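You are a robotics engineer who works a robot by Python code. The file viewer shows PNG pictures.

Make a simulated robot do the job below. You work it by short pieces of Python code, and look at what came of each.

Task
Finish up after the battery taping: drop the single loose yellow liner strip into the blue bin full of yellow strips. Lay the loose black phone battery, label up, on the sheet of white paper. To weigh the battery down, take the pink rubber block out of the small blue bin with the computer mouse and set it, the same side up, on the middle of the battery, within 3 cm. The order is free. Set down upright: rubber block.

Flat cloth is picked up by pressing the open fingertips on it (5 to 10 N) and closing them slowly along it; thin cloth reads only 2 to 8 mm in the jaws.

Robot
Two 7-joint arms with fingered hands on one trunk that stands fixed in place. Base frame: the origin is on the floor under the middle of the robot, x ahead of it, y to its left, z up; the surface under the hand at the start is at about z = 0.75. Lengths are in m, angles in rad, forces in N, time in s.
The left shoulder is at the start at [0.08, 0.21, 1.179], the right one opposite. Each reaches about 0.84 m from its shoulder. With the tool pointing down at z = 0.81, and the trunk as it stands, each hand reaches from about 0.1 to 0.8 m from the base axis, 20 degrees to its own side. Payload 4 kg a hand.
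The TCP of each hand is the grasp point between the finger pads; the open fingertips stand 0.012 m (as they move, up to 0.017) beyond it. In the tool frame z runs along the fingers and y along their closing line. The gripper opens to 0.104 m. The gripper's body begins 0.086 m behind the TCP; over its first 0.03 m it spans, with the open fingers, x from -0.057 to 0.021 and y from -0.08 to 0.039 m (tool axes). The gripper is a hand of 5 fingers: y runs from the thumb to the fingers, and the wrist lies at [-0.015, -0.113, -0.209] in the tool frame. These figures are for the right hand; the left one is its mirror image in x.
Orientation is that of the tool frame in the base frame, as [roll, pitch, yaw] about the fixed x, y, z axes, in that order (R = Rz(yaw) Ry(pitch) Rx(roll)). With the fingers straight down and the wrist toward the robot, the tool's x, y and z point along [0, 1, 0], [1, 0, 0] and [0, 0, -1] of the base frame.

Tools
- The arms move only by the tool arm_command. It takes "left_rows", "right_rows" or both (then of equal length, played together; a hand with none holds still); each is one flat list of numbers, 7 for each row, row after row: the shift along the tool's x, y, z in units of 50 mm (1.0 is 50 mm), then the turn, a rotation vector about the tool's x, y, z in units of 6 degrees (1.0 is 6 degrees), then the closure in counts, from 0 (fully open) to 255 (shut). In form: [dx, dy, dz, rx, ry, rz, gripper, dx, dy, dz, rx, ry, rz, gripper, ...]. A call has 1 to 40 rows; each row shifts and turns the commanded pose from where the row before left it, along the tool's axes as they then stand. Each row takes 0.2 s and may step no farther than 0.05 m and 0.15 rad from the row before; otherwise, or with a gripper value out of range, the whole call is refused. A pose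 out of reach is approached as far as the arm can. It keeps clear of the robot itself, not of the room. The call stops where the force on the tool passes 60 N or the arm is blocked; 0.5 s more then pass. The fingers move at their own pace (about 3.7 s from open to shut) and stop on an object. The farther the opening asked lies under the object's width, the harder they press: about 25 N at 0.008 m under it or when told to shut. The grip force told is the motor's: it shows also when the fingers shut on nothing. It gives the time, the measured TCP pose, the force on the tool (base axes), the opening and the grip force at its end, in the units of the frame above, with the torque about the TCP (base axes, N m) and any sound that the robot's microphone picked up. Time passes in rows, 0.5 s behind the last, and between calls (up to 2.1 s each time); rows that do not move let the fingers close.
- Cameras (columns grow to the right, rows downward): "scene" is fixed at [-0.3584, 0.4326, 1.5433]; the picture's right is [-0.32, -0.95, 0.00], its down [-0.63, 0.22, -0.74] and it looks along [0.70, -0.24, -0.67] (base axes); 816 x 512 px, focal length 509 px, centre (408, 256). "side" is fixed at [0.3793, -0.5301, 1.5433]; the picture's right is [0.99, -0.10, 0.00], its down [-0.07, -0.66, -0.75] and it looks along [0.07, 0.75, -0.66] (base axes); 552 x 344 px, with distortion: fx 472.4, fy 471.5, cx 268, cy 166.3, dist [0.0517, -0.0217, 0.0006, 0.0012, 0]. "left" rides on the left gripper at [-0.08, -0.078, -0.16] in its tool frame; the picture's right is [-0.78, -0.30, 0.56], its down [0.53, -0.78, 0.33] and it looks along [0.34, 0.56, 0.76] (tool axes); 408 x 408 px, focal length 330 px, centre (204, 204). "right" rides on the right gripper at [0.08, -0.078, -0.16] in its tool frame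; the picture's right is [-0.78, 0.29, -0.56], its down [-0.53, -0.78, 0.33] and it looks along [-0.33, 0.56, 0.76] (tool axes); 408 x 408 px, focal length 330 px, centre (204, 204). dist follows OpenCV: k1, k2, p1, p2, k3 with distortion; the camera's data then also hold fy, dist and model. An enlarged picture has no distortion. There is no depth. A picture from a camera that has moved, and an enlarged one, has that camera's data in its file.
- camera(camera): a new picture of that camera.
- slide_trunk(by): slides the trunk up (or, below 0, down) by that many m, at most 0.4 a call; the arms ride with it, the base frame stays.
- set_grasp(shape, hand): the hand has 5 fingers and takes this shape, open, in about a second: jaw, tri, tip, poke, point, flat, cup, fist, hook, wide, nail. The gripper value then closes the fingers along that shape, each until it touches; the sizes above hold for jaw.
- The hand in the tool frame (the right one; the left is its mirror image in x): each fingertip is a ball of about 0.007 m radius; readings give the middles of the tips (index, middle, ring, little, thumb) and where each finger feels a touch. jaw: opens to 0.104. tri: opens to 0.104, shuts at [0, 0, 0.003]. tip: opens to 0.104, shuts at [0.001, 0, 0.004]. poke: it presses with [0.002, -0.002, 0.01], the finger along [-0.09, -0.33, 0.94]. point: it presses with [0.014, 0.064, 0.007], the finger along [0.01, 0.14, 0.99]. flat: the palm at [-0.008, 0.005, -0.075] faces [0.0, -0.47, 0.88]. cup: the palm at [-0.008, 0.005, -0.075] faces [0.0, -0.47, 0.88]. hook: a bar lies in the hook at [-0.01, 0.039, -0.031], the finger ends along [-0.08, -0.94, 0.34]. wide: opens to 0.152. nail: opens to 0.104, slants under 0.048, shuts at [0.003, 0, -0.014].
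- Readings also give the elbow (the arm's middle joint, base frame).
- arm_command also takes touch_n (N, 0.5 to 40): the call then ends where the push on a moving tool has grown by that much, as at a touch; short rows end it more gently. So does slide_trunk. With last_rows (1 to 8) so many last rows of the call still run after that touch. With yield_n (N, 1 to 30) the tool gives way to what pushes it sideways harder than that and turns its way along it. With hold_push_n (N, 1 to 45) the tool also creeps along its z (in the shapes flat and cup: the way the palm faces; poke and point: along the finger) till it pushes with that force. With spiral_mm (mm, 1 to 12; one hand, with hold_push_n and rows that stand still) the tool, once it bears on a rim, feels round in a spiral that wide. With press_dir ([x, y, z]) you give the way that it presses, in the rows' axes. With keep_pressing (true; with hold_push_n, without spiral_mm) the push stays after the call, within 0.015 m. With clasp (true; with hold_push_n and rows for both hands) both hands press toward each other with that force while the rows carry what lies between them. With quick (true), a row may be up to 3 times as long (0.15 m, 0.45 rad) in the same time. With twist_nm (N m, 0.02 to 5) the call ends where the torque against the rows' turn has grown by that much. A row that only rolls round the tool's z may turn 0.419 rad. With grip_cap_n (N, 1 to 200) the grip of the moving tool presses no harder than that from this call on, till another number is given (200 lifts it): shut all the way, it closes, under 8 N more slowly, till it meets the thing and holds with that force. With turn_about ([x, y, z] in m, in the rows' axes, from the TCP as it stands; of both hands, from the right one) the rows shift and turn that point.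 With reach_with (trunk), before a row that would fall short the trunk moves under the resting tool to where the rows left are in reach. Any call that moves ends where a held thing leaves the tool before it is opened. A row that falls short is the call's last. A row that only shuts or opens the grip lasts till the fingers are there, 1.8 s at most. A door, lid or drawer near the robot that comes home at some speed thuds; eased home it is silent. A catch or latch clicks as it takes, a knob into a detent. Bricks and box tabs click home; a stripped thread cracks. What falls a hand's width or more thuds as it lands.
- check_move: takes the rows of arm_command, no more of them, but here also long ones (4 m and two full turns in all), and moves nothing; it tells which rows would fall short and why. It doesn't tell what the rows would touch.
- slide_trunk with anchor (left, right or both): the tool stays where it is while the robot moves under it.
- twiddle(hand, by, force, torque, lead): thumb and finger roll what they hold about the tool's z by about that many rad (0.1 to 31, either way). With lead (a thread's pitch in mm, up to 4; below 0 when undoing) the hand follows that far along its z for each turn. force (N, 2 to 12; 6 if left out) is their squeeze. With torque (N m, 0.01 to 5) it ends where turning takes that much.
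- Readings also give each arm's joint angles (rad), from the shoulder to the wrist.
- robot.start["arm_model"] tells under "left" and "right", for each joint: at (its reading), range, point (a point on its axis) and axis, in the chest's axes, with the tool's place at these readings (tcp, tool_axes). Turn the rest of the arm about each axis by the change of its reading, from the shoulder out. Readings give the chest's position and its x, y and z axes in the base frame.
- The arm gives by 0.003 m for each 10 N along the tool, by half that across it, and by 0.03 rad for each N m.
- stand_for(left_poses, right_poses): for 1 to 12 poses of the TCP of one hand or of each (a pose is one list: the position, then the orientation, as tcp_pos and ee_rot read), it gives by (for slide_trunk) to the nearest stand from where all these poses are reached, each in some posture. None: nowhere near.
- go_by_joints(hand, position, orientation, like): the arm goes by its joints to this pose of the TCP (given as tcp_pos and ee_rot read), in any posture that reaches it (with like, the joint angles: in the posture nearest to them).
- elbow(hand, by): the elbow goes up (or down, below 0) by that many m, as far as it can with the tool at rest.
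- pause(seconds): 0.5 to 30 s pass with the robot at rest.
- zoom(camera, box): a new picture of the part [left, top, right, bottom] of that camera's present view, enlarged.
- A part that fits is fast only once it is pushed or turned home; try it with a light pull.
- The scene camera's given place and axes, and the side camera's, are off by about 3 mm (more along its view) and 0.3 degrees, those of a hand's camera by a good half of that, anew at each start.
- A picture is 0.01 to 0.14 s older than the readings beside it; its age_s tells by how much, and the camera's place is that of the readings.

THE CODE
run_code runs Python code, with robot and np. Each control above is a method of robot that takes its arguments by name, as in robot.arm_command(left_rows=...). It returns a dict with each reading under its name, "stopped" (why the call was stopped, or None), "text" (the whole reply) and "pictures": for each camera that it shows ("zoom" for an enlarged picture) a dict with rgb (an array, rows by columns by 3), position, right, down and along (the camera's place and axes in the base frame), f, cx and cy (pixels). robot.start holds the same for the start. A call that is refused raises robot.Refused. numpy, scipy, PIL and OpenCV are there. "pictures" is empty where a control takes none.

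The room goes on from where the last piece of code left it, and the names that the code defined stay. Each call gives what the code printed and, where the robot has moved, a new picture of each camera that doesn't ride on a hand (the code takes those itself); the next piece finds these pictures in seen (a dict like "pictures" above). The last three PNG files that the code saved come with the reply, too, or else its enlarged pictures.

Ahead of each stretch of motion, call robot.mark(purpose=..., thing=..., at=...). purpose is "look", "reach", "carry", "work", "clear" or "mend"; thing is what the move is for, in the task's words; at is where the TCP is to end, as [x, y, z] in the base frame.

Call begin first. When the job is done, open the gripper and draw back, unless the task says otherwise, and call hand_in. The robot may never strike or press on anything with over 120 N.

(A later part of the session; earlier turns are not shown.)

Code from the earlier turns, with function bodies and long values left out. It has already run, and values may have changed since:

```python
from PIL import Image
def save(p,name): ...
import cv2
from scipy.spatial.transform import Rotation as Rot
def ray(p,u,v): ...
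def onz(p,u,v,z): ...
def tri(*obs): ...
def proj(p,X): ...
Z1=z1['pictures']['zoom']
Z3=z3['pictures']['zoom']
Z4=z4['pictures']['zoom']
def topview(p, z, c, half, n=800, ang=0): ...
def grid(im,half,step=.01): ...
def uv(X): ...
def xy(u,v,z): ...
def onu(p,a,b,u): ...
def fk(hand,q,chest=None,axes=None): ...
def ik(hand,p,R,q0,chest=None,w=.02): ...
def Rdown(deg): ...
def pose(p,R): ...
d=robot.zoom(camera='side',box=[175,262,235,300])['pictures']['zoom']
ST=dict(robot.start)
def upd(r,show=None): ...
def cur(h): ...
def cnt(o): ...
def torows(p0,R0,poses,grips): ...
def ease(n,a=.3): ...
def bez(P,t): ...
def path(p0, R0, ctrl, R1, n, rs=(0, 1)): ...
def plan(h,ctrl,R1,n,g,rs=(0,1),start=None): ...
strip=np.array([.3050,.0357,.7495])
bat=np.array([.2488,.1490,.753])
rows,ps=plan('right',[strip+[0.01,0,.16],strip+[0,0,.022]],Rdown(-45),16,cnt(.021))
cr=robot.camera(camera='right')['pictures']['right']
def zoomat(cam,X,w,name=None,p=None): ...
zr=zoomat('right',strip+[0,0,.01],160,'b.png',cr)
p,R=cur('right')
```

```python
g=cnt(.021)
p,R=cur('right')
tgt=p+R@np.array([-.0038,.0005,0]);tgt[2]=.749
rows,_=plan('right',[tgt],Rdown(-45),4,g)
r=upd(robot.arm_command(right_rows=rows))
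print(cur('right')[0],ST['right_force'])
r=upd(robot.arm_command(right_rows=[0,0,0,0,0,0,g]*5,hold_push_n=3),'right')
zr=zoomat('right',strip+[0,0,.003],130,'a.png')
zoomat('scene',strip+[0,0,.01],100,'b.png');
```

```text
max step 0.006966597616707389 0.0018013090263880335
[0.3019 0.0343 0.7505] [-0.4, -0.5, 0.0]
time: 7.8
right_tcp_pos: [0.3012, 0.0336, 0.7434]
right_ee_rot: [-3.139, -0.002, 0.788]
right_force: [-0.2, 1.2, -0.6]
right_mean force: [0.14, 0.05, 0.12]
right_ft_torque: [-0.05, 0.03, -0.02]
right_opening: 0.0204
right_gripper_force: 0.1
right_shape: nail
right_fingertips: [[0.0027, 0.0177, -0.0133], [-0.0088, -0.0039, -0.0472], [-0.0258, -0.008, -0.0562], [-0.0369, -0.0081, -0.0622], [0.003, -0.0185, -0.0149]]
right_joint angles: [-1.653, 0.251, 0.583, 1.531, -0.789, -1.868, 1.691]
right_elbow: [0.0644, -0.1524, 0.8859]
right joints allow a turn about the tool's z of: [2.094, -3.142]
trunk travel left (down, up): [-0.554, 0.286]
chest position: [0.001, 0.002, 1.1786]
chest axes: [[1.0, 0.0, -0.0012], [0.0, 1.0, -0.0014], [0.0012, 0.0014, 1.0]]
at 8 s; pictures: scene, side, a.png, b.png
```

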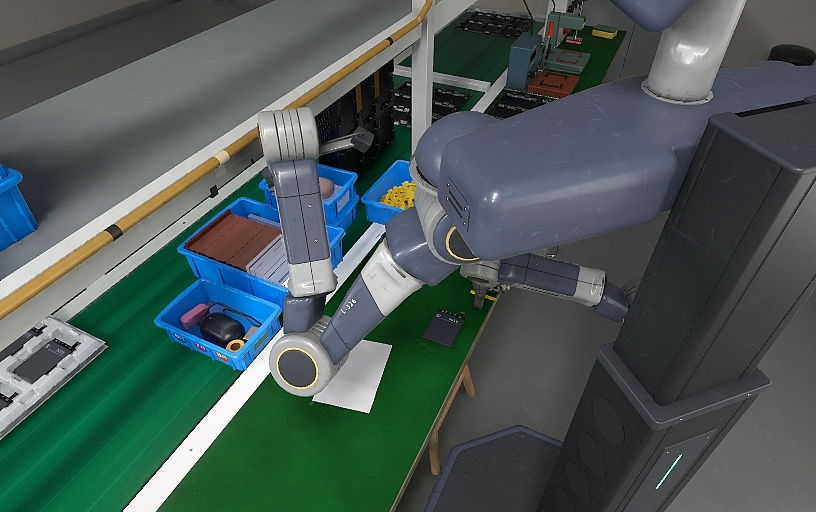

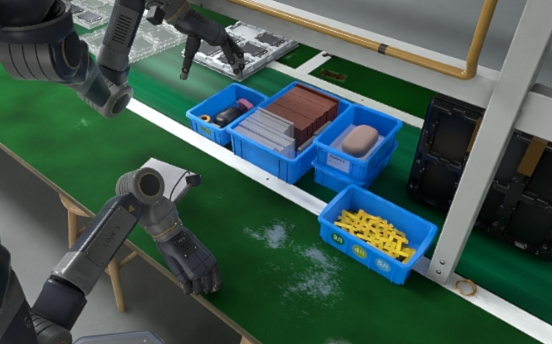

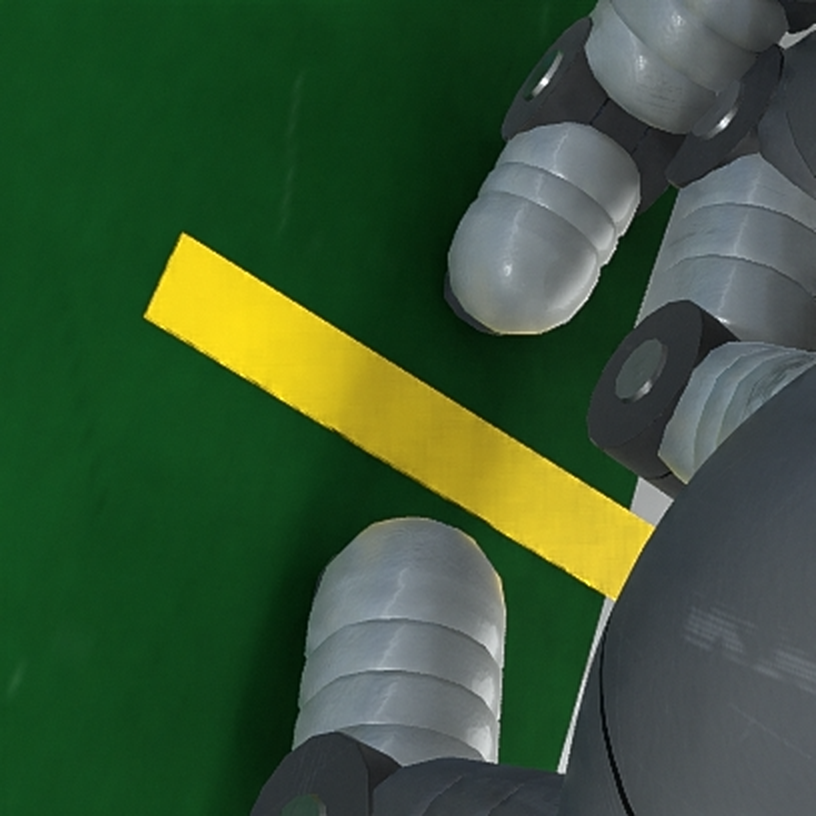

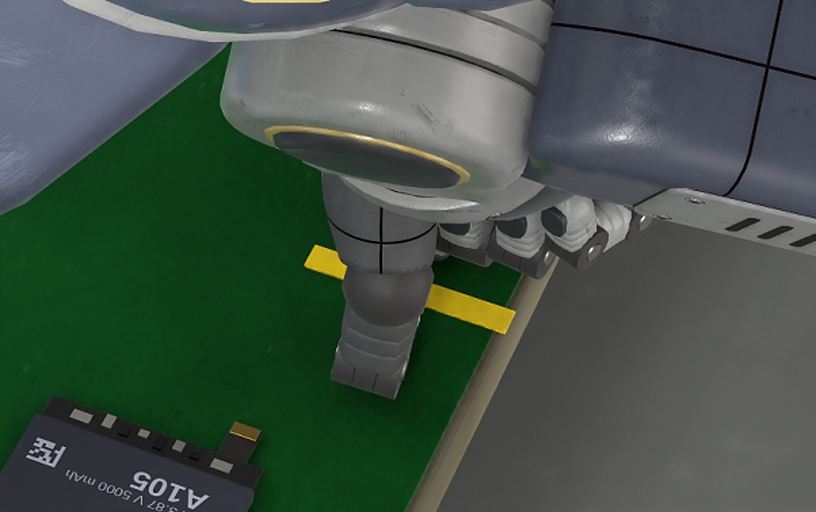

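```python
r=upd(robot.arm_command(right_rows=[0,0,0,0,0,0,g]*5,hold_push_n=3),'right')
if ST['right_mean force'][2]>1.2 or ST['right_force'][2]>2.2:
    r=upd(robot.arm_command(right_rows=[0,0,0,0,0,0,255]*4,hold_push_n=3,grip_cap_n=5),'right')
zr=zoomat('right',strip+[0,0,.003],130,'a.png')
zoomat('scene',strip+[0,0,.01],100,'b.png');
```

```text
time: 9.0
right_tcp_pos: [0.2999, 0.033, 0.7421]
right_ee_rot: [-3.139, -0.002, 0.788]
right_force: [-1.2, 0.0, 3.0]
right_mean force: [-0.33, -0.38, 2.28]
right_ft_torque: [-0.03, -0.03, -0.03]
right_opening: 0.0211
right_gripper_force: 0.1
right_shape: nail
right_fingertips: [[0.0034, 0.0164, -0.0145], [-0.0088, -0.0039, -0.0472], [-0.0258, -0.008, -0.0562], [-0.0369, -0.0081, -0.0622], [0.0035, -0.0185, -0.0149]]
right_touch: [[0.0063, 0.0137, -0.007], -, -, -, [0.0035, -0.0186, -0.007]]
right_joint angles: [-1.653, 0.25, 0.583, 1.527, -0.787, -1.864, 1.695]
right_elbow: [0.0644, -0.1524, 0.8859]
right joints allow a turn about the tool's z of: [2.094, -3.142]
trunk travel left (down, up): [-0.554, 0.286]
chest position: [0.0005, 0.0019, 1.1786]
chest axes: [[1.0, 0.0, -0.0009], [0.0, 1.0, -0.0013], [0.0009, 0.0013, 1.0]]
time: 11.2
right_tcp_pos: [0.3011, 0.0324, 0.7423]
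right_ee_rot: [3.138, 0.002, 0.783]
right_force: [0.0, -0.6, 2.6]
right_mean force: [-0.19, 0.12, 0.75]
right_ft_torque: [0.01, -0.03, 0.02]
right_opening: 0.0
right_gripper_force: 5.1
right_shape: nail
right_fingertips: [[0.0046, 0.0039, -0.0145], [-0.0091, -0.0035, -0.0566], [-0.0255, -0.0071, -0.0619], [-0.0361, -0.0074, -0.0684], [0.002, -0.0075, -0.0156]]
right_joint angles: [-1.653, 0.251, 0.581, 1.522, -0.792, -1.869, 1.696]
right_elbow: [0.0644, -0.1524, 0.8859]
right joints allow a turn about the tool's z of: [2.094, -3.142]
trunk travel left (down, up): [-0.554, 0.286]
chest position: [0.0008, 0.0019, 1.1786]
chest axes: [[1.0, 0.0, -0.0011], [0.0, 1.0, -0.0014], [0.0011, 0.0014, 1.0]]
stopped in row 3 (right hand): the held thing left the tool; the commanded pose is now the measured one
at 11 s; pictures: scene, side, a.png, b.png
```

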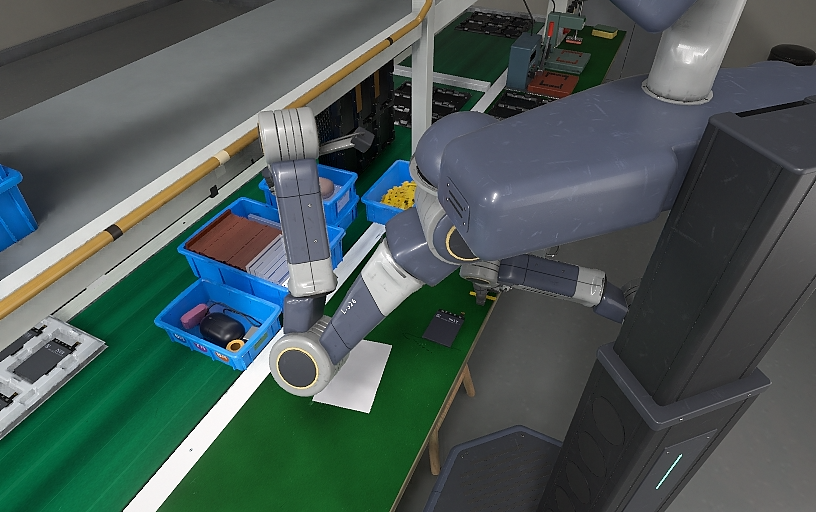

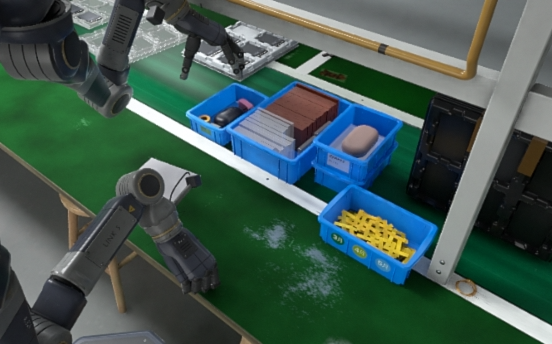

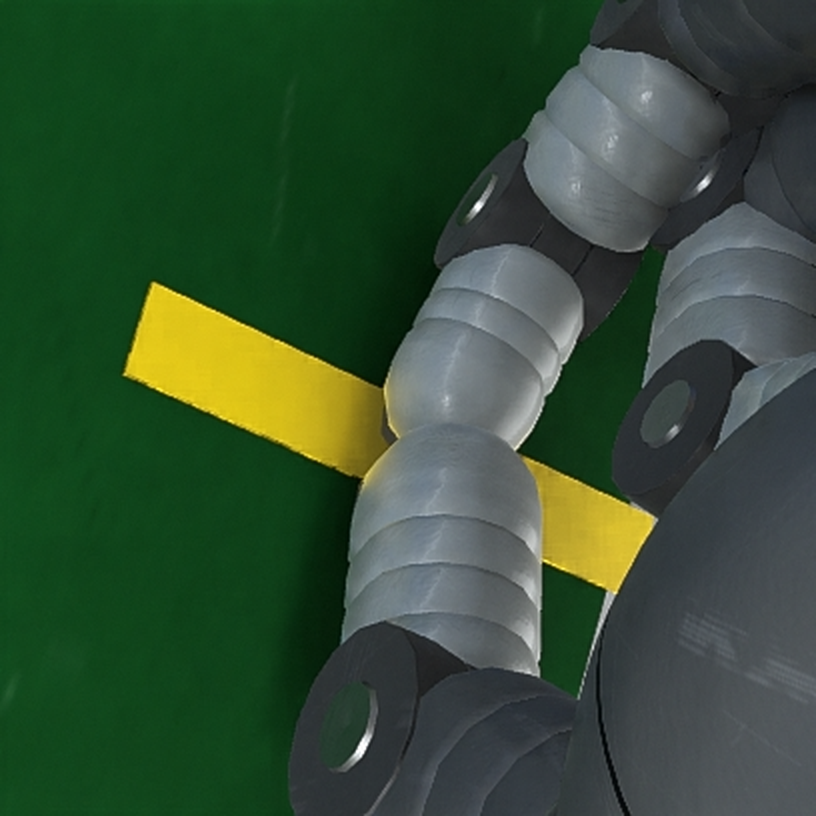

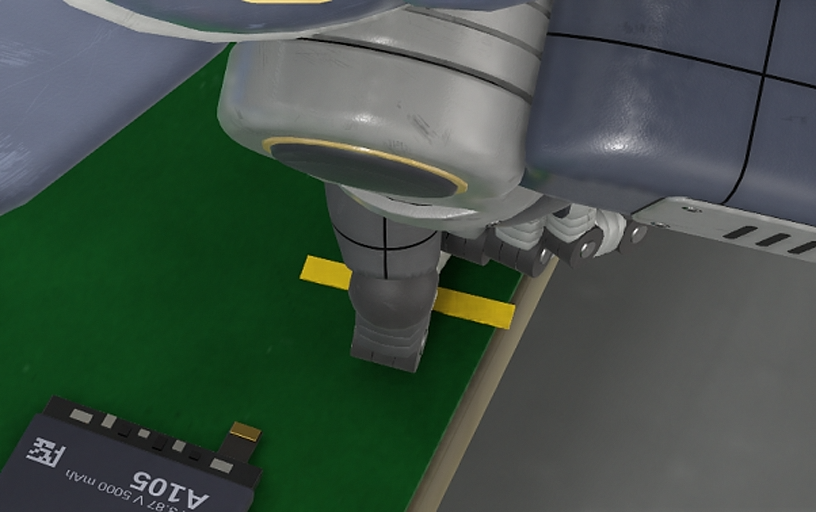

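```python
p,R=cur('right')
zr1=zoomat('right',strip+[0.008,0.008,.0],68,'a.png')
zs1=zoomat('scene',strip+[0,0,.0],60,'b.png')
zd1=zoomat('side',strip+[0,0,.0],70,'c.png')
for a in [(152,281),(123,374),(365,478),(385,388),(655,517),(617,593)]:
    X=onz(zr,a[0]/2,a[1]/2,.75);print(X,R.T@(X-p))
```

```text
[0.3225 0.055  0.75  ] [ 0.0311 -0.0009 -0.0078]
[0.3157 0.0604 0.75  ] [ 0.0301 -0.0096 -0.0078]
[0.3009 0.0411 0.75  ] [ 0.006  -0.0063 -0.0077]
[0.3077 0.0359 0.75  ] [ 0.0072  0.0022 -0.0077]
[0.288  0.0112 0.75  ] [-0.0243  0.0058 -0.0076]
[0.283  0.0188 0.75  ] [-0.0224 -0.0031 -0.0077]
at 11 s; pictures: a.png, b.png, c.png
```

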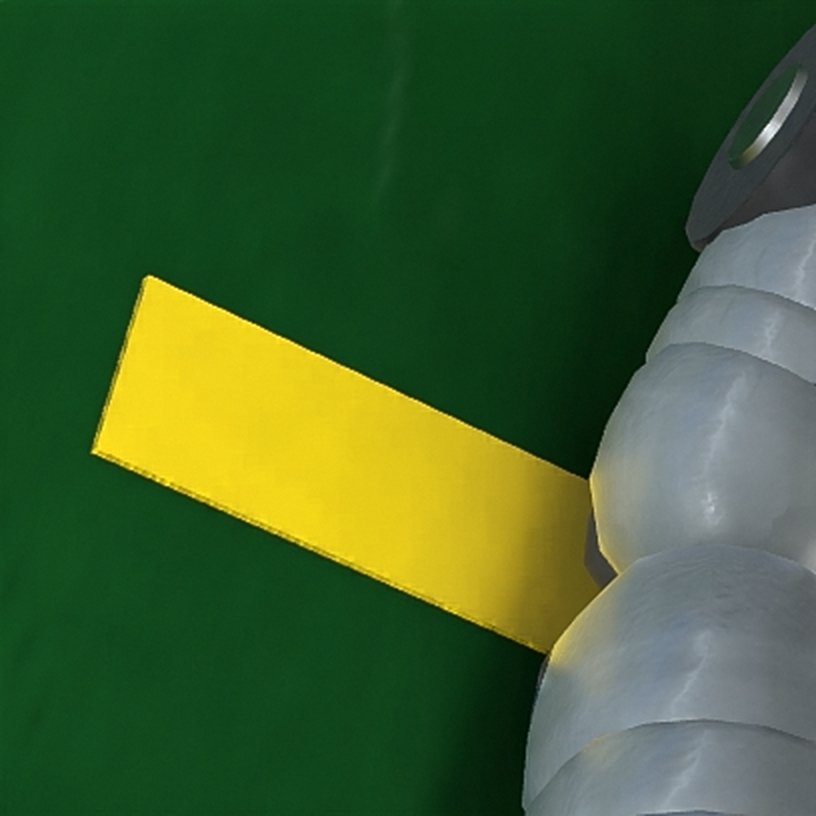

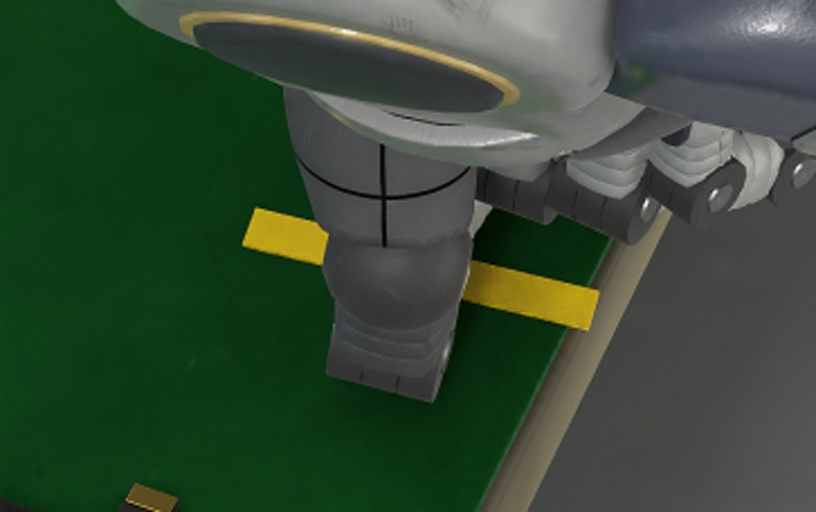

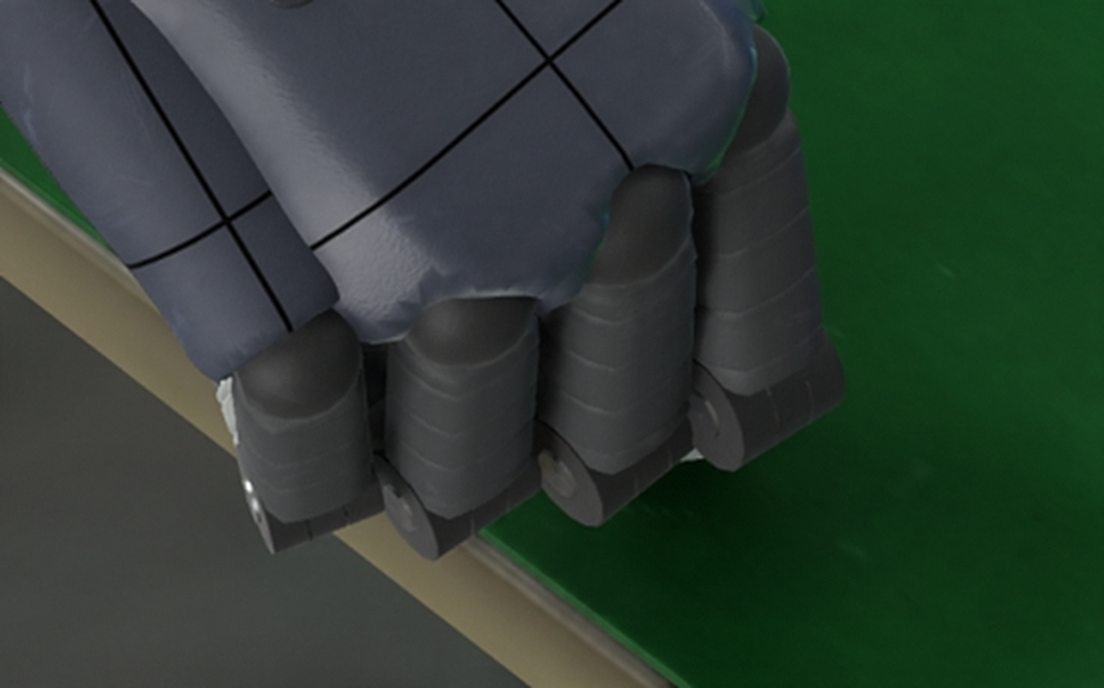

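```python
print('hand cam mat edge',uv(onz(zr,607/2,596/2,.7493)),uv(onz(zr,580/2,698/2,.7493)),uv(onz(cr,598/2,0,.7493)),uv(onz(cr,346/2,815/2,.7493)))
print('scene mat edge',uv(onz(Z4,708,0,.7493)),uv(onz(Z4,456,510,.7493)),'outer',uv(onz(Z4,751,0,.7493)),uv(onz(Z4,502,510,.7493)))
print('side mat edge',uv(onz(d,0,245/2,.7493)),uv(onz(d,570/2,690/2,.7493)),'outer',uv(onz(d,0,379/2,.7493)),uv(onz(d,400/2,692/2,.7493)))
for z in (.74,.73,.72,.71): print(z,uv(onz(Z4,625,255,z)),uv(onz(d,200/2,535/2,z)))
e1=(onz(zr,152/2,281/2,.75)+onz(zr,123/2,374/2,.75))/2
dd=onz(zr,152/2,281/2,.75)-onz(zr,655/2,517/2,.75);dd/=np.linalg.norm(dd)
print('dir',np.degrees(np.arctan2(dd[1],dd[0])),'centre',uv(e1-.028*dd))
def Rp(hd,pitch): return Rdown(hd)@Rot.from_rotvec([-np.radians(pitch),0,0]).as_matrix()
print(Rp(45,90))
p,R=cur('right')
for hd,pt in ((52,90),(52,80),(45,85),(30,85)):
    rows,ps=plan('right',[p+[0,0,.06],xy(.16,-.19,.81),xy(.17,-.19,.751)],Rp(hd,pt),26,150,rs=(.1,1))
    print(hd,pt,robot.check_move(right_rows=rows)['text'])
    q=np.array(ST['right_joint angles'])
    for P,RR in ps: q,e_,r_=ik('right',P,RR,q)
    print(q,fk('right',q)[2][[3,5]])
```

```text
hand cam mat edge [ 0.214  -0.1864  0.7493] [ 0.2139 -0.1763  0.7493] [ 0.2169 -0.6231  0.7493] [ 0.2144 -0.1198  0.7493]
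scene mat edge [ 0.2152 -0.273   0.7493] [ 0.2149 -0.1415  0.7493] outer [ 0.2084 -0.2763  0.7493] [ 0.2083 -0.1448  0.7493]
side mat edge [ 0.2165 -0.1367  0.7493] [ 0.2162 -0.2251  0.7493] outer [ 0.2046 -0.1497  0.7493] [ 0.2047 -0.2114  0.7493]
0.74 [ 0.2104 -0.2168  0.74  ] [ 0.2084 -0.1756  0.74  ]
0.73 [ 0.2124 -0.2264  0.73  ] [ 0.2123 -0.1698  0.73  ]
0.72 [ 0.2143 -0.2361  0.72  ] [ 0.2162 -0.164   0.72  ]
0.71 [ 0.2163 -0.2458  0.71  ] [ 0.2201 -0.1582  0.71  ]
dir 51.766139007823995 centre [ 0.2387 -0.1881  0.75  ]
[[-0.7071  0.      0.7071]
 [ 0.7071  0.      0.7071]
 [ 0.      1.     -0.    ]]
max step 0.006198741675855362 0.14768755488684876
52 90 every row is in reach
right fingertips at the last pose, as now bent (base frame): [[0.241, -0.023, 0.754], [0.226, -0.063, 0.747], [0.235, -0.078, 0.744], [0.24, -0.089, 0.744], [0.242, -0.025, 0.743]]
[-1.8675 -0.3457  0.3163  0.7431 -2.5363 -1.8211  2.9644] [[ 0.1093 -0.3271  0.9028]
 [ 0.1376 -0.1883  0.6375]]
max step 0.006198741675855362 0.14160185599423442
52 80 every row is in reach
right fingertips at the last pose, as now bent (base frame): [[0.242, -0.022, 0.757], [0.227, -0.063, 0.757], [0.235, -0.078, 0.755], [0.24, -0.089, 0.756], [0.242, -0.026, 0.746]]
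[-1.8675 -0.5074  0.1969  1.0129 -2.4046 -1.6032  2.8471] [[ 0.1242 -0.3679  0.9259]
 [ 0.1275 -0.2013  0.6756]]
max step 0.006198741675855362 0.1393933900565059
45 85 every row is in reach
right fingertips at the last pose, as now bent (base frame): [[0.241, -0.021, 0.755], [0.221, -0.06, 0.752], [0.228, -0.075, 0.749], [0.231, -0.087, 0.75], [0.241, -0.024, 0.744]]
[-1.8675 -0.3987  0.1715  0.8908 -2.3343 -1.7533  2.7822] [[ 0.1164 -0.3407  0.9098]
 [ 0.1109 -0.1792  0.6562]]
max step 0.006198741675855362 0.12894266014847758
30 85 every row is in reach
right fingertips at the last pose, as now bent (base frame): [[0.239, -0.017, 0.755], [0.21, -0.049, 0.752], [0.212, -0.066, 0.749], [0.213, -0.079, 0.75], [0.238, -0.02, 0.744]]
[-1.8675 -0.2929  0.0674  0.8668 -2.1025 -1.8747  2.5702] [[ 0.1099 -0.3124  0.8971]
 [ 0.073  -0.1364  0.6562]]
at 11 s; pictures: scene, side
```

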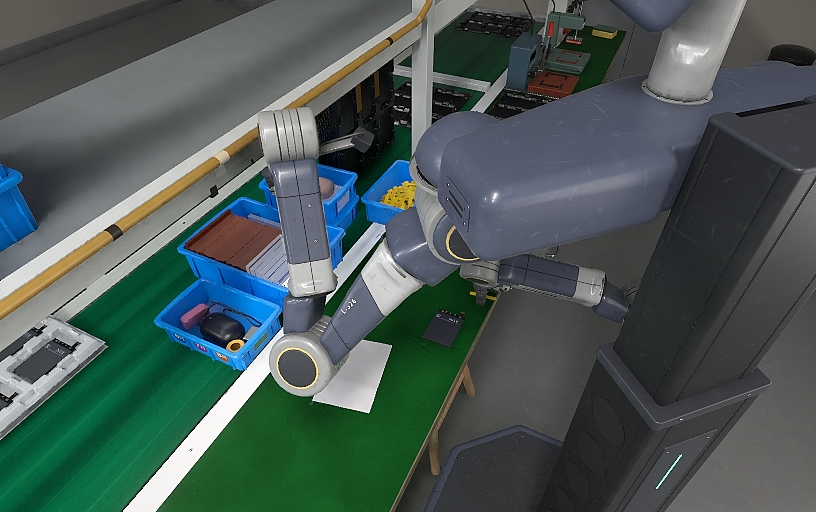

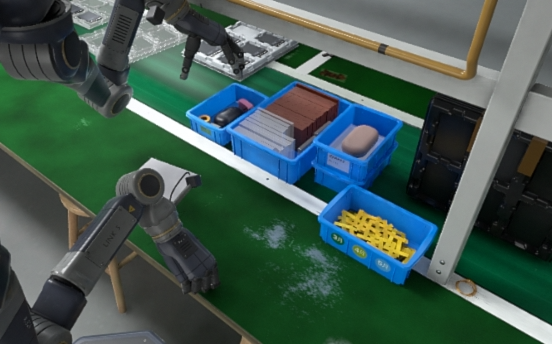

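```python
p,R=cur('right')
tgt=p-xy(.019,0,0)
robot.mark(purpose='mend',thing='loose yellow liner strip: slide its end over the table edge',at=list(map(float,tgt)))
rows,_=plan('right',[tgt],R,8,255)
r=upd(robot.arm_command(right_rows=[0,0,0,0,0,0,255]*3+rows,hold_push_n=3),'right')
zr=zoomat('right',strip-xy(.015,0,0),150,'a.png')
zs=zoomat('scene',strip-xy(.015,0,0),80,'b.png');
```

```text
max step 0.0030371970675092813 0.0
time: 13.9
right_tcp_pos: [0.2873, 0.0195, 0.743]
right_ee_rot: [3.138, 0.0, 0.783]
right_force: [0.0, 0.2, 3.7]
right_ft_torque: [0.02, -0.01, 0.01]
right_opening: 0.0
right_gripper_force: 5.5
right_shape: nail
right_fingertips: [[0.0054, 0.0031, -0.015], [-0.0088, -0.0037, -0.0572], [-0.0246, -0.0054, -0.0644], [-0.0381, -0.0067, -0.0695], [0.0012, -0.0074, -0.0149]]
right_joint angles: [-1.693, 0.187, 0.567, 1.587, -0.752, -1.908, 1.733]
right_elbow: [0.0663, -0.1735, 0.8796]
right joints allow a turn about the tool's z of: [2.094, -3.142]
trunk travel left (down, up): [-0.554, 0.286]
chest position: [0.0008, 0.002, 1.1786]
chest axes: [[1.0, 0.0, -0.0011], [0.0, 1.0, -0.0015], [0.0011, 0.0015, 1.0]]
at 15 s; pictures: scene, side, a.png, b.png
```

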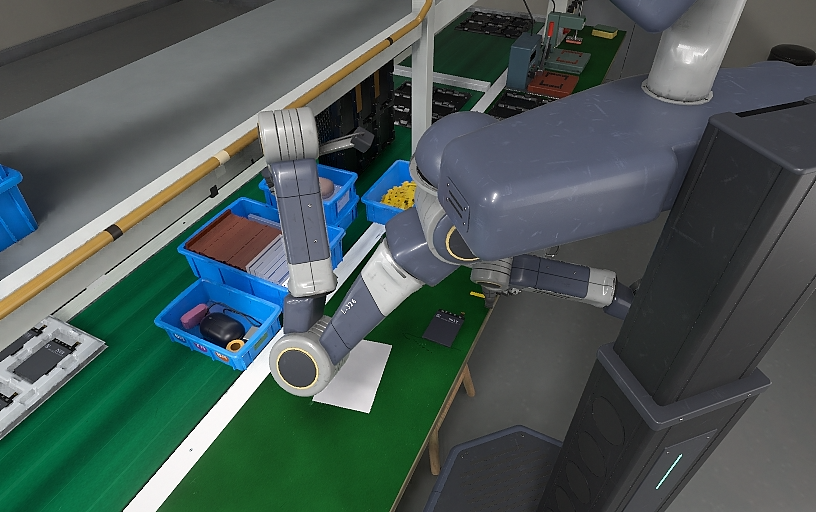

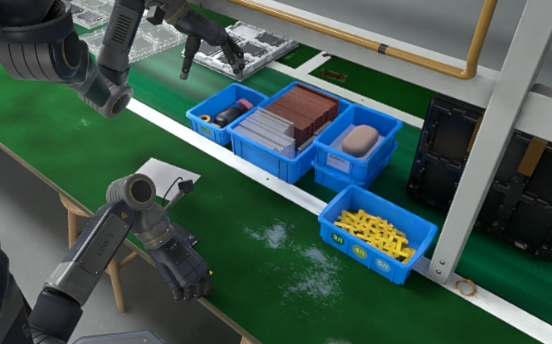

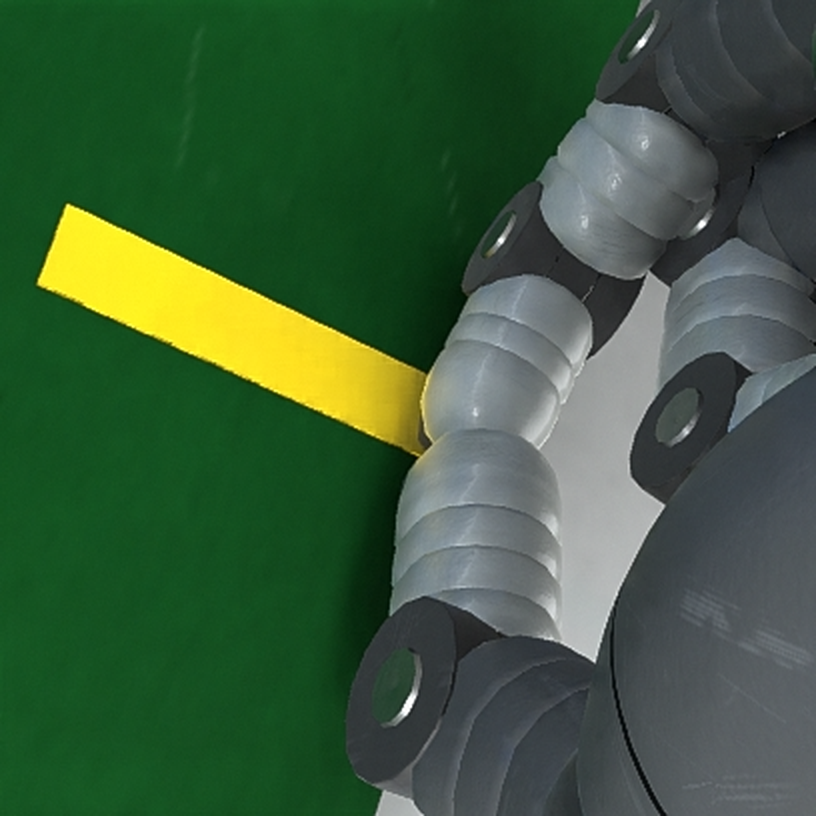

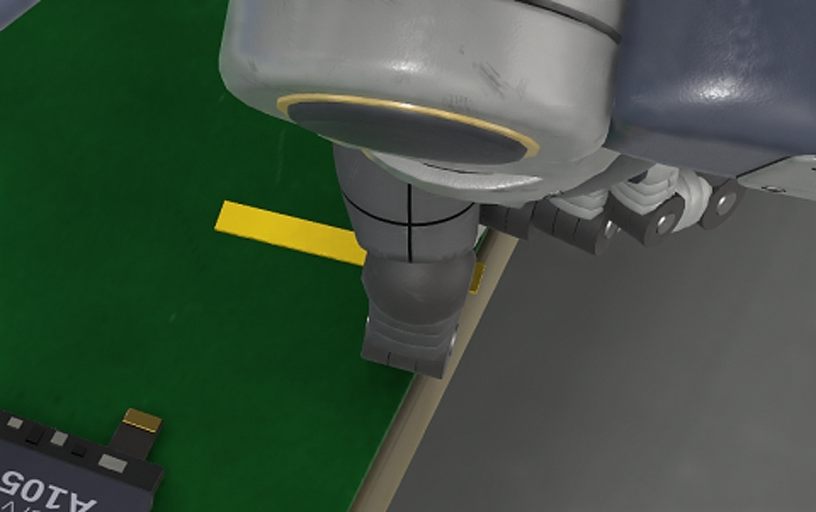

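```python
A=onz(zr,67/2,204/2,.75);B=onz(zr,37/2,285/2,.75);e1=(A+B)/2
dd=A-onz(zr,428/2,373/2,.75);dd/=np.linalg.norm(dd)
print(e1,uv(e1),np.degrees(np.arctan2(dd[1],dd[0])))
Rd=Rp(52,20)
ball=e1+dd*.005;ball[2]=.7565
tip_t=np.array([.002,.042,.004])
hover=ball-Rd@tip_t+[0,0,.05]
robot.mark(purpose='mend',thing='loose yellow liner strip: slide its end over the table edge',at=list(map(float,ball-Rd@tip_t)))
p,R=cur('right')
rows,ps=plan('right',[p+[0,0,.04],hover],Rd,17,[255,255]+[cnt(.07)]*15,rs=(0,1))
print(robot.check_move(right_rows=rows)['text'])
print([np.round(P[2],4) for P,_ in ps])
```

```text
[0.3198 0.0573 0.75  ] [ 0.2666 -0.1856  0.75  ] 52.08587931152362
max step 0.0042385853848462135 0.12949833423719864
every row is in reach
right fingertips at the last pose, as now bent (base frame): [[0.294, 0.029, 0.809], [0.292, 0.006, 0.845], [0.302, -0.008, 0.851], [0.309, -0.017, 0.855], [0.289, 0.019, 0.807]]
[np.float64(0.7437), np.float64(0.7456), np.float64(0.7485), np.float64(0.7522), np.float64(0.7564), np.float64(0.7606), np.float64(0.7648), np.float64(0.769), np.float64(0.7731), np.float64(0.7772), np.float64(0.7813), np.float64(0.7852), np.float64(0.7888), np.float64(0.7919), np.float64(0.7941), np.float64(0.7955), np.float64(0.7959)]
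at 15 s; pictures: scene, side
```

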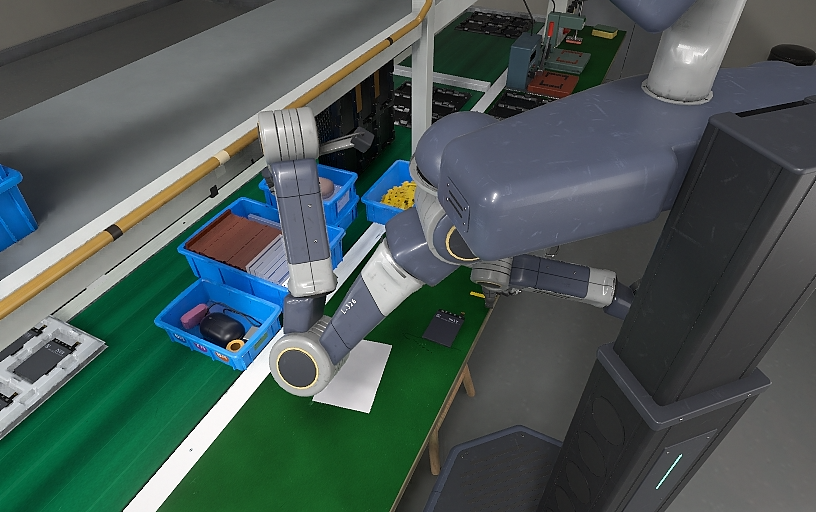

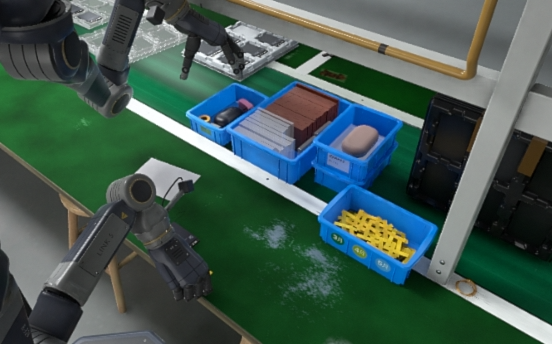

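```python
tip_t=np.array([.003,.059,.003])
hover=ball-Rd@tip_t+[0,0,.05]
p,R=cur('right')
p1=p+[0,0,.008]
rows,ps=plan('right',[p1+[0,0,.045],hover+[0,0,.015],hover],Rd,17,0,start=(p1,R))
print([round(float(P[2]),4) for P,_ in ps])
rows=torows(p,R,[(p+[0,0,.003],R),(p1,R)],[255,255])+rows
r=upd(robot.arm_command(right_rows=rows),'right')
r=upd(robot.set_grasp(shape='tip',hand='right'),'right')
cr=robot.camera(camera='right')['pictures']['right']
Image.fromarray(cr['rgb']).resize((816,816),Image.LANCZOS).save('a.png')
zd=zoomat('side',strip+[-.02,-.02,.04],130,'b.png');
zs=zoomat('scene',strip+[-.02,-.02,.04],140,'c.png');
```

```text
max step 0.003975048778787254 0.12949833423719864
[0.7516, 0.7534, 0.7562, 0.7596, 0.7635, 0.7675, 0.7715, 0.7755, 0.7794, 0.7834, 0.7873, 0.7912, 0.795, 0.7942, 0.7915, 0.7897, 0.7891]
time: 20.2
right_tcp_pos: [0.2903, 0.0157, 0.7887]
right_ee_rot: [2.795, -0.006, 2.477]
right_force: [0.0, 0.0, -0.3]
right_ft_torque: [-0.03, 0.01, 0.01]
right_opening: 0.103
right_gripper_force: 0.0
right_shape: nail
right_fingertips: [[0.0, 0.0579, 0.0029], [-0.0092, -0.0041, -0.0482], [-0.0249, -0.0077, -0.0557], [-0.0358, -0.0091, -0.0615], [-0.0001, -0.0592, 0.0024]]
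right_joint angles: [-1.606, -0.684, 0.517, 2.086, -0.098, -0.532, 0.508]
right_elbow: [0.0761, -0.4129, 0.9577]
right joints allow a turn about the tool's z of: [1.92, -0.175]
trunk travel left (down, up): [-0.554, 0.286]
chest position: [0.0016, -0.0001, 1.1781]
chest axes: [[1.0, 0.0, -0.0012], [0.0, 1.0, -0.0006], [0.0012, 0.0006, 1.0]]
time: 21.1
right_tcp_pos: [0.2902, 0.0157, 0.7885]
right_ee_rot: [2.795, -0.006, 2.477]
right_force: [0.3, 0.1, -0.3]
right_ft_torque: [-0.02, 0.01, -0.01]
right_opening: 0.103
right_gripper_force: 0.1
right_shape: tip
right_fingertips: [[0.0, 0.0579, 0.0029], [-0.0092, -0.0041, -0.0482], [-0.0249, -0.0077, -0.0557], [-0.0358, -0.0091, -0.0615], [-0.0001, -0.0592, 0.0024]]
right_joint angles: [-1.606, -0.684, 0.517, 2.086, -0.099, -0.532, 0.51]
right_elbow: [0.0761, -0.4129, 0.9577]
trunk travel left (down, up): [-0.554, 0.286]
chest position: [0.0016, -0.0001, 1.1782]
chest axes: [[1.0, 0.0, -0.0012], [0.0, 1.0, -0.0006], [0.0012, 0.0006, 1.0]]
at 21 s; pictures: scene, side, a.png, b.png, c.png
```

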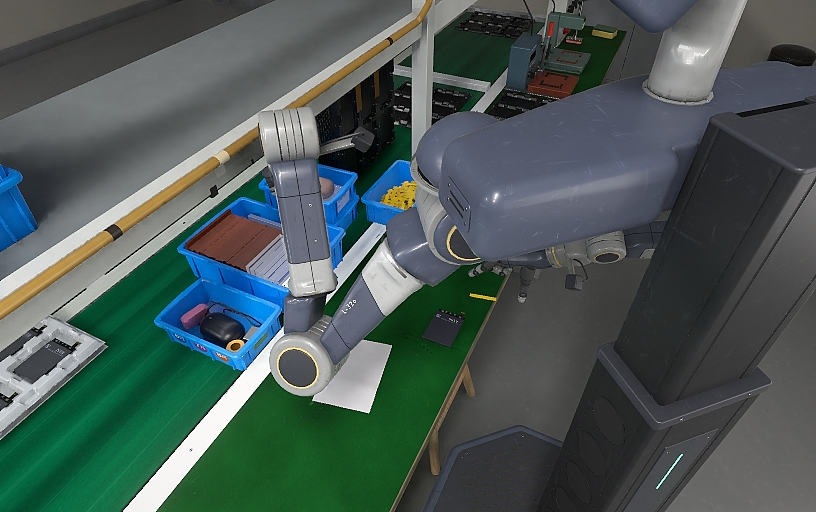

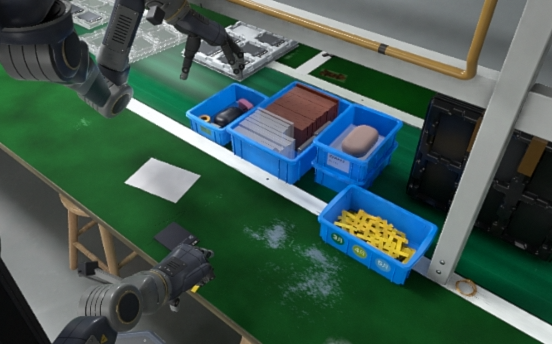

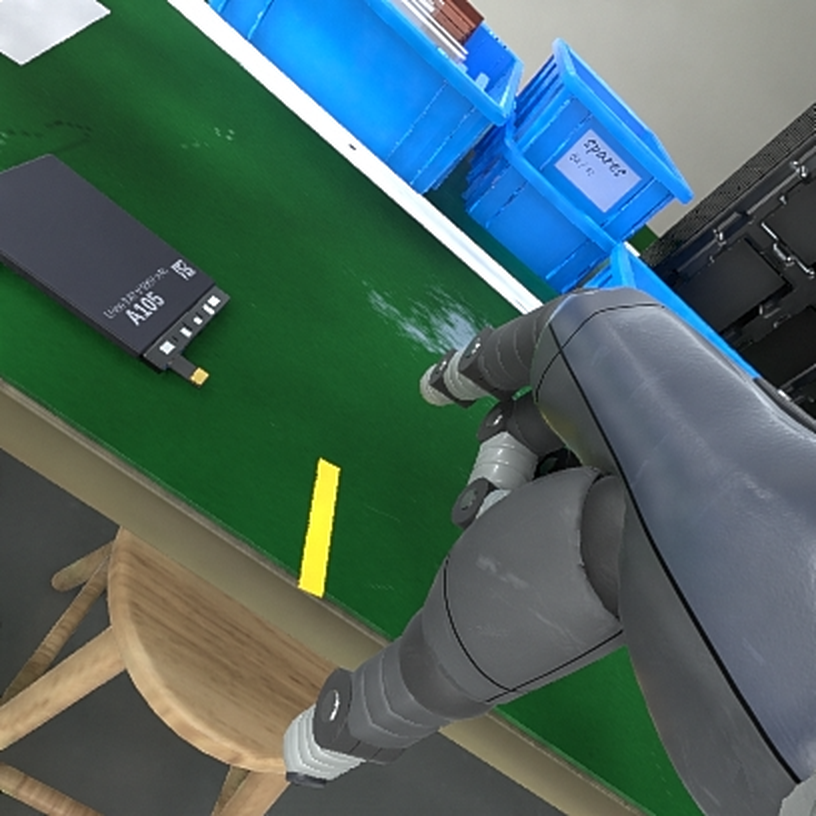

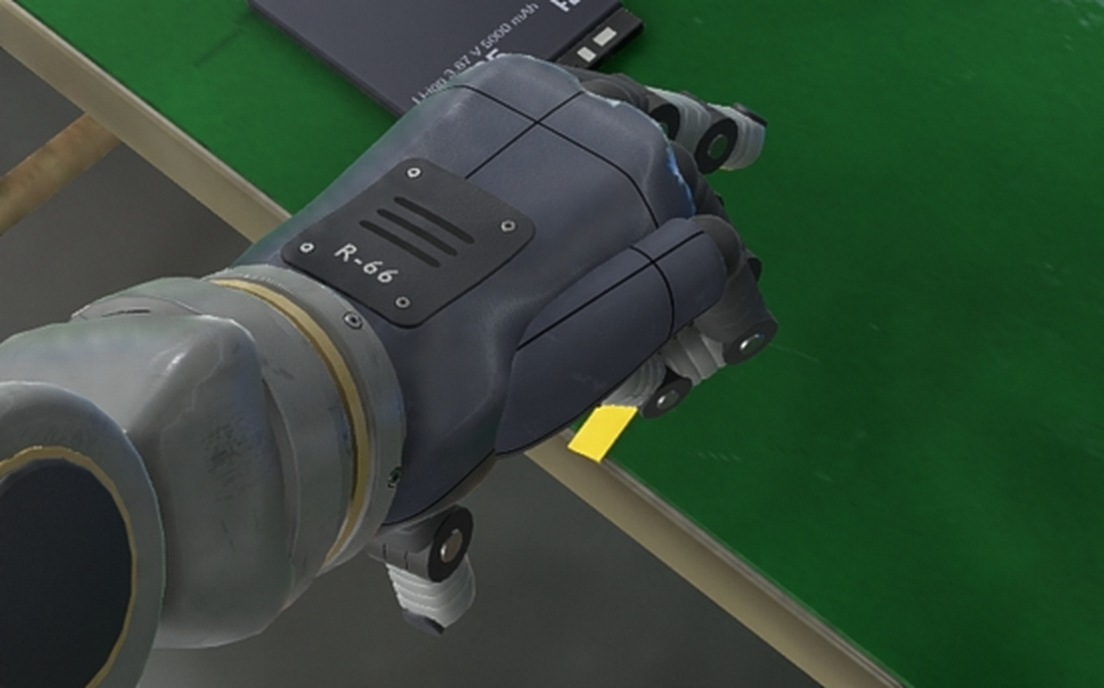

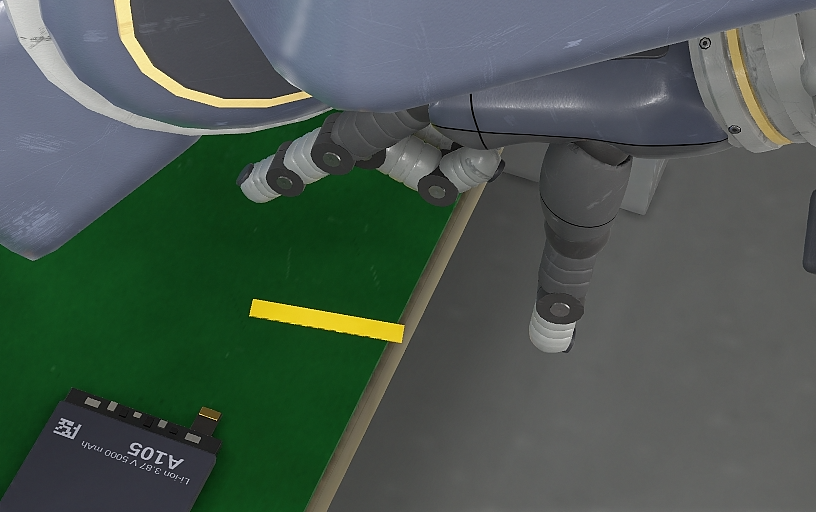

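```python
p,R=cur('right')
X,e=tri((cr,470/2,502/2),(zs,437,190));print('mid DIP',X,e,R.T@(X-p))
X,e=tri((cr,333/2,708/2),(zs,560,309));print('thumb IP',X,e,R.T@(X-p))
X,e=tri((cr,475/2,350/2),(zs,333,160));print('index PIP',X,e,R.T@(X-p))
X,e=tri((cr,444/2,372/2),(zs,286,183));print('index DIP',X,e,R.T@(X-p))
print('index',p+R@np.array(ST['right_fingertips'][0]))
def ycorners(P):
    im=P['rgb'].astype(int);m=((im[...,0]>130)&(im[...,1]>110)&(im[...,0]-im[...,2]>110)).astype('u1')
    cs,_=cv2.findContours(m,cv2.RETR_EXTERNAL,cv2.CHAIN_APPROX_NONE);c=max(cs,key=cv2.contourArea)[:,0]
    W=np.array([onz(P,a+.5,b+.5,.7498)[:2] for a,b in c]);(cx,cy),(w,h),an=cv2.minAreaRect((W*1000).astype('f4'))
    if w<h: w,h,an=h,w,an+90
    return np.array([cx/1000,cy/1000,.75]),w,h,an%180
zr=zoomat('right',[.3025,.0355,.75],100,'a.png')
c_,w_,h_,an_=ycorners(zr);print(c_,uv(c_),w_,h_,an_);print(ycorners(zs))
print('bat',tri((cr,52/2,154/2),(Z1,193,379),(Z3,224,68)),tri((cr,199/2,375/2),(Z1,425,245),(Z3,265,181)))
sd=seen['side']
for z in (.45,.5,.55,.6,.65): print(z,uv(onz(sd,62,203,z)),uv(onz(sd,80,215,z)),uv(onz(cr,112/2,600/2,z)),uv(onz(cr,150/2,690/2,z)),uv(onz(cr,250/2,750/2,z)))
print('paper',[onz(sd,*a,.7497) for a in [(124,182.5),(152,157.5),(200.5,175),(176,202.5)]])
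zb_=zoomat('right',[.25,.14,.75],140,'b.png')
```

```text
mid DIP [0.2891 0.0076 0.8172] [0.0002, 0.0002] [-0.004   0.0032 -0.0294]
thumb IP [ 0.2488 -0.0242  0.7861] [0.0004, 0.0004] [ 0.008  -0.0544 -0.0171]
index PIP [0.2984 0.0455 0.8356] [0.0006, 0.0006] [ 0.0122  0.0428 -0.0345]
index DIP [0.3124 0.0549 0.8147] [0.0006, 0.0006] [ 0.0069  0.0508 -0.0095]
index [0.3245 0.0593 0.8054]
[0.3002 0.0374 0.75  ] [ 0.2388 -0.1858  0.75  ] 56.32522964477539 8.932099342346191 57.22859191894531
(array([0.2998, 0.038 , 0.75  ]), 55.98402786254883, 9.213899612426758, 57.196075439453125)
bat (array([0.24  , 0.1992, 0.7528]), [0.0002, 0.0011, 0.001]) (array([0.2715, 0.0978, 0.7513]), [0.0004, 0.0008, 0.0008])
0.45 [0.3016 0.542  0.45  ] [0.307  0.4527 0.45  ] [ 0.3507 -0.1635  0.45  ] [ 0.31   -0.2195  0.45  ] [ 0.3094 -0.3039  0.45  ]
0.5 [0.2829 0.4878 0.5   ] [0.2881 0.4026 0.5   ] [ 0.3214 -0.16    0.5   ] [ 0.2851 -0.2099  0.5   ] [ 0.2845 -0.2853  0.5   ]
0.55 [0.2643 0.4336 0.55  ] [0.2691 0.3525 0.55  ] [ 0.292  -0.1565  0.55  ] [ 0.2601 -0.2004  0.55  ] [ 0.2596 -0.2666  0.55  ]
0.6 [0.2456 0.3795 0.6   ] [0.2502 0.3024 0.6   ] [ 0.2627 -0.153   0.6   ] [ 0.2352 -0.1908  0.6   ] [ 0.2348 -0.248   0.6   ]
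0.65 [0.2269 0.3253 0.65  ] [0.2313 0.2523 0.65  ] [ 0.2334 -0.1494  0.65  ] [ 0.2102 -0.1813  0.65  ] [ 0.2099 -0.2293  0.65  ]
paper [array([0.1136, 0.3439, 0.7497]), array([0.1733, 0.433 , 0.7497]), array([0.2988, 0.3525, 0.7497]), array([0.2426, 0.2622, 0.7497])]
at 21 s; pictures: a.png, b.png
```

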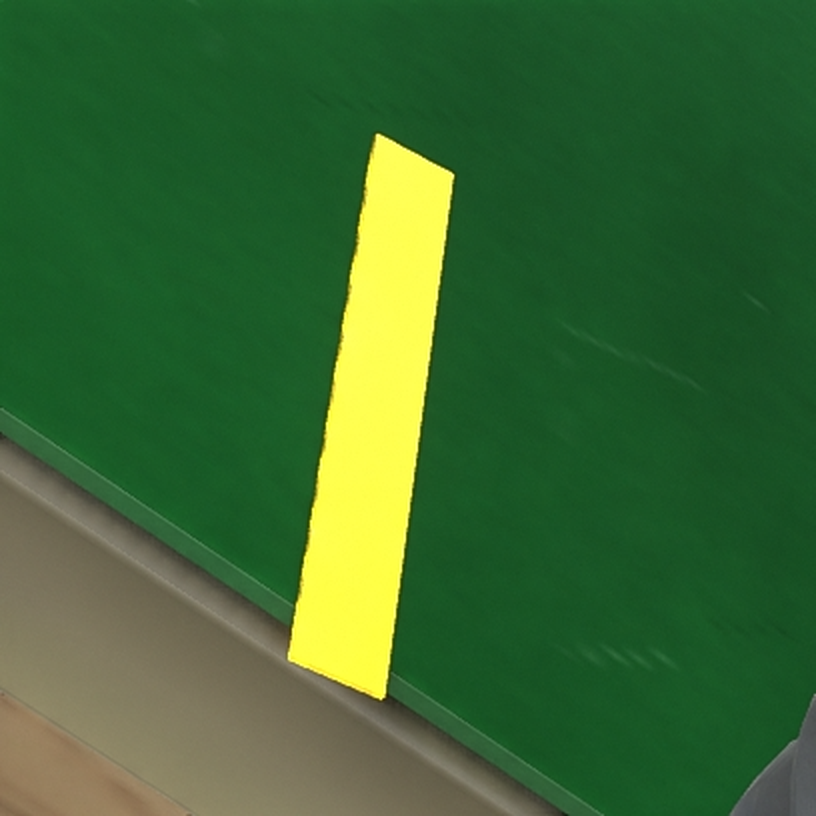

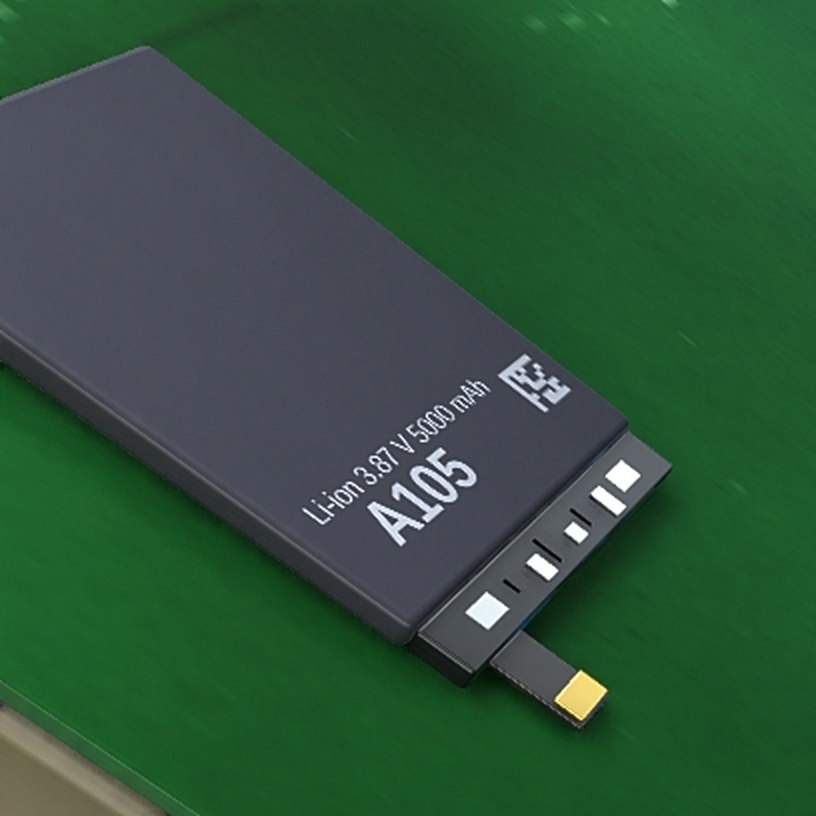

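```python
def hv(a): return np.array([np.cos(np.radians(a)),np.sin(np.radians(a)),0])
c0=np.array([.3001,.0376,.75])
ball=c0+hv(57.2)*(.028+.0045);ball[2]=.7585
tip_t=np.array(ST['right_fingertips'][0])
Rd=Rp(54,22)
tgt=ball-Rd@tip_t
rows,_=plan('right',[tgt+[0,0,.02],tgt],Rd,6,0)
r=upd(robot.arm_command(right_rows=rows))
p,R=cur('right');print('index',p+R@tip_t,'aim',ball,ST['right_force'])
pd=[float(x) for x in R.T@[0,0,-1]]
rows,_=plan('right',[p-hv(58)*.017],R,7,0)
r=upd(robot.arm_command(right_rows=[0,0,0,0,0,0,0]*5+rows,hold_push_n=2,press_dir=pd),'right')
p,R=cur('right');print('index',uv(p+R@np.array(ST['right_fingertips'][0])))
zr=zoomat('right',c0-hv(57)*.012,150,'a.png')
zs=zoomat('scene',c0-hv(57)*.012,90,'b.png')
c_,w_,h_,an_=ycorners(zr);print(c_,uv(c_),w_,h_,an_);print(ycorners(zs))
```

```text
max step 0.01056500520662195 0.011158192919549939
index [0.3178 0.0661 0.7544] aim [0.3177 0.0649 0.7585] [0.2, -0.8, 0.5]
max step 0.0031057052720395357 0.0
time: 25.5
right_tcp_pos: [0.2766, 0.0064, 0.7339]
right_ee_rot: [2.758, 0.002, 2.516]
right_force: [0.4, 1.0, 1.2]
right_ft_torque: [0.08, -0.08, -0.01]
right_opening: 0.104
right_gripper_force: 0.1
right_shape: tip
right_fingertips: [[-0.0002, 0.0593, 0.0018], [-0.0092, -0.0041, -0.0482], [-0.0249, -0.0077, -0.0557], [-0.0358, -0.0091, -0.0615], [-0.0001, -0.0592, 0.0024]]
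right_touch: [[-0.0002, 0.0582, 0.0068], -, -, -, -]
right_joint angles: [-1.44, -0.684, 0.363, 1.911, -0.236, -0.269, 0.527]
right_elbow: [0.0454, -0.41, 0.9572]
right joints allow a turn about the tool's z of: [1.222, -0.349]
trunk travel left (down, up): [-0.554, 0.286]
chest position: [0.0015, 0.0, 1.1782]
chest axes: [[1.0, 0.0, -0.0011], [0.0, 1.0, -0.0007], [0.0011, 0.0007, 1.0]]
index [ 0.2551 -0.1824  0.7544]
[0.2906 0.0232 0.75  ] [ 0.2219 -0.1891  0.75  ] 55.68416976928711 8.828897476196289 57.596683502197266
(array([0.2916, 0.025 , 0.75  ]), 55.410377502441406, 8.938020706176758, 57.24193572998047)
at 26 s; pictures: scene, side, a.png, b.png
```

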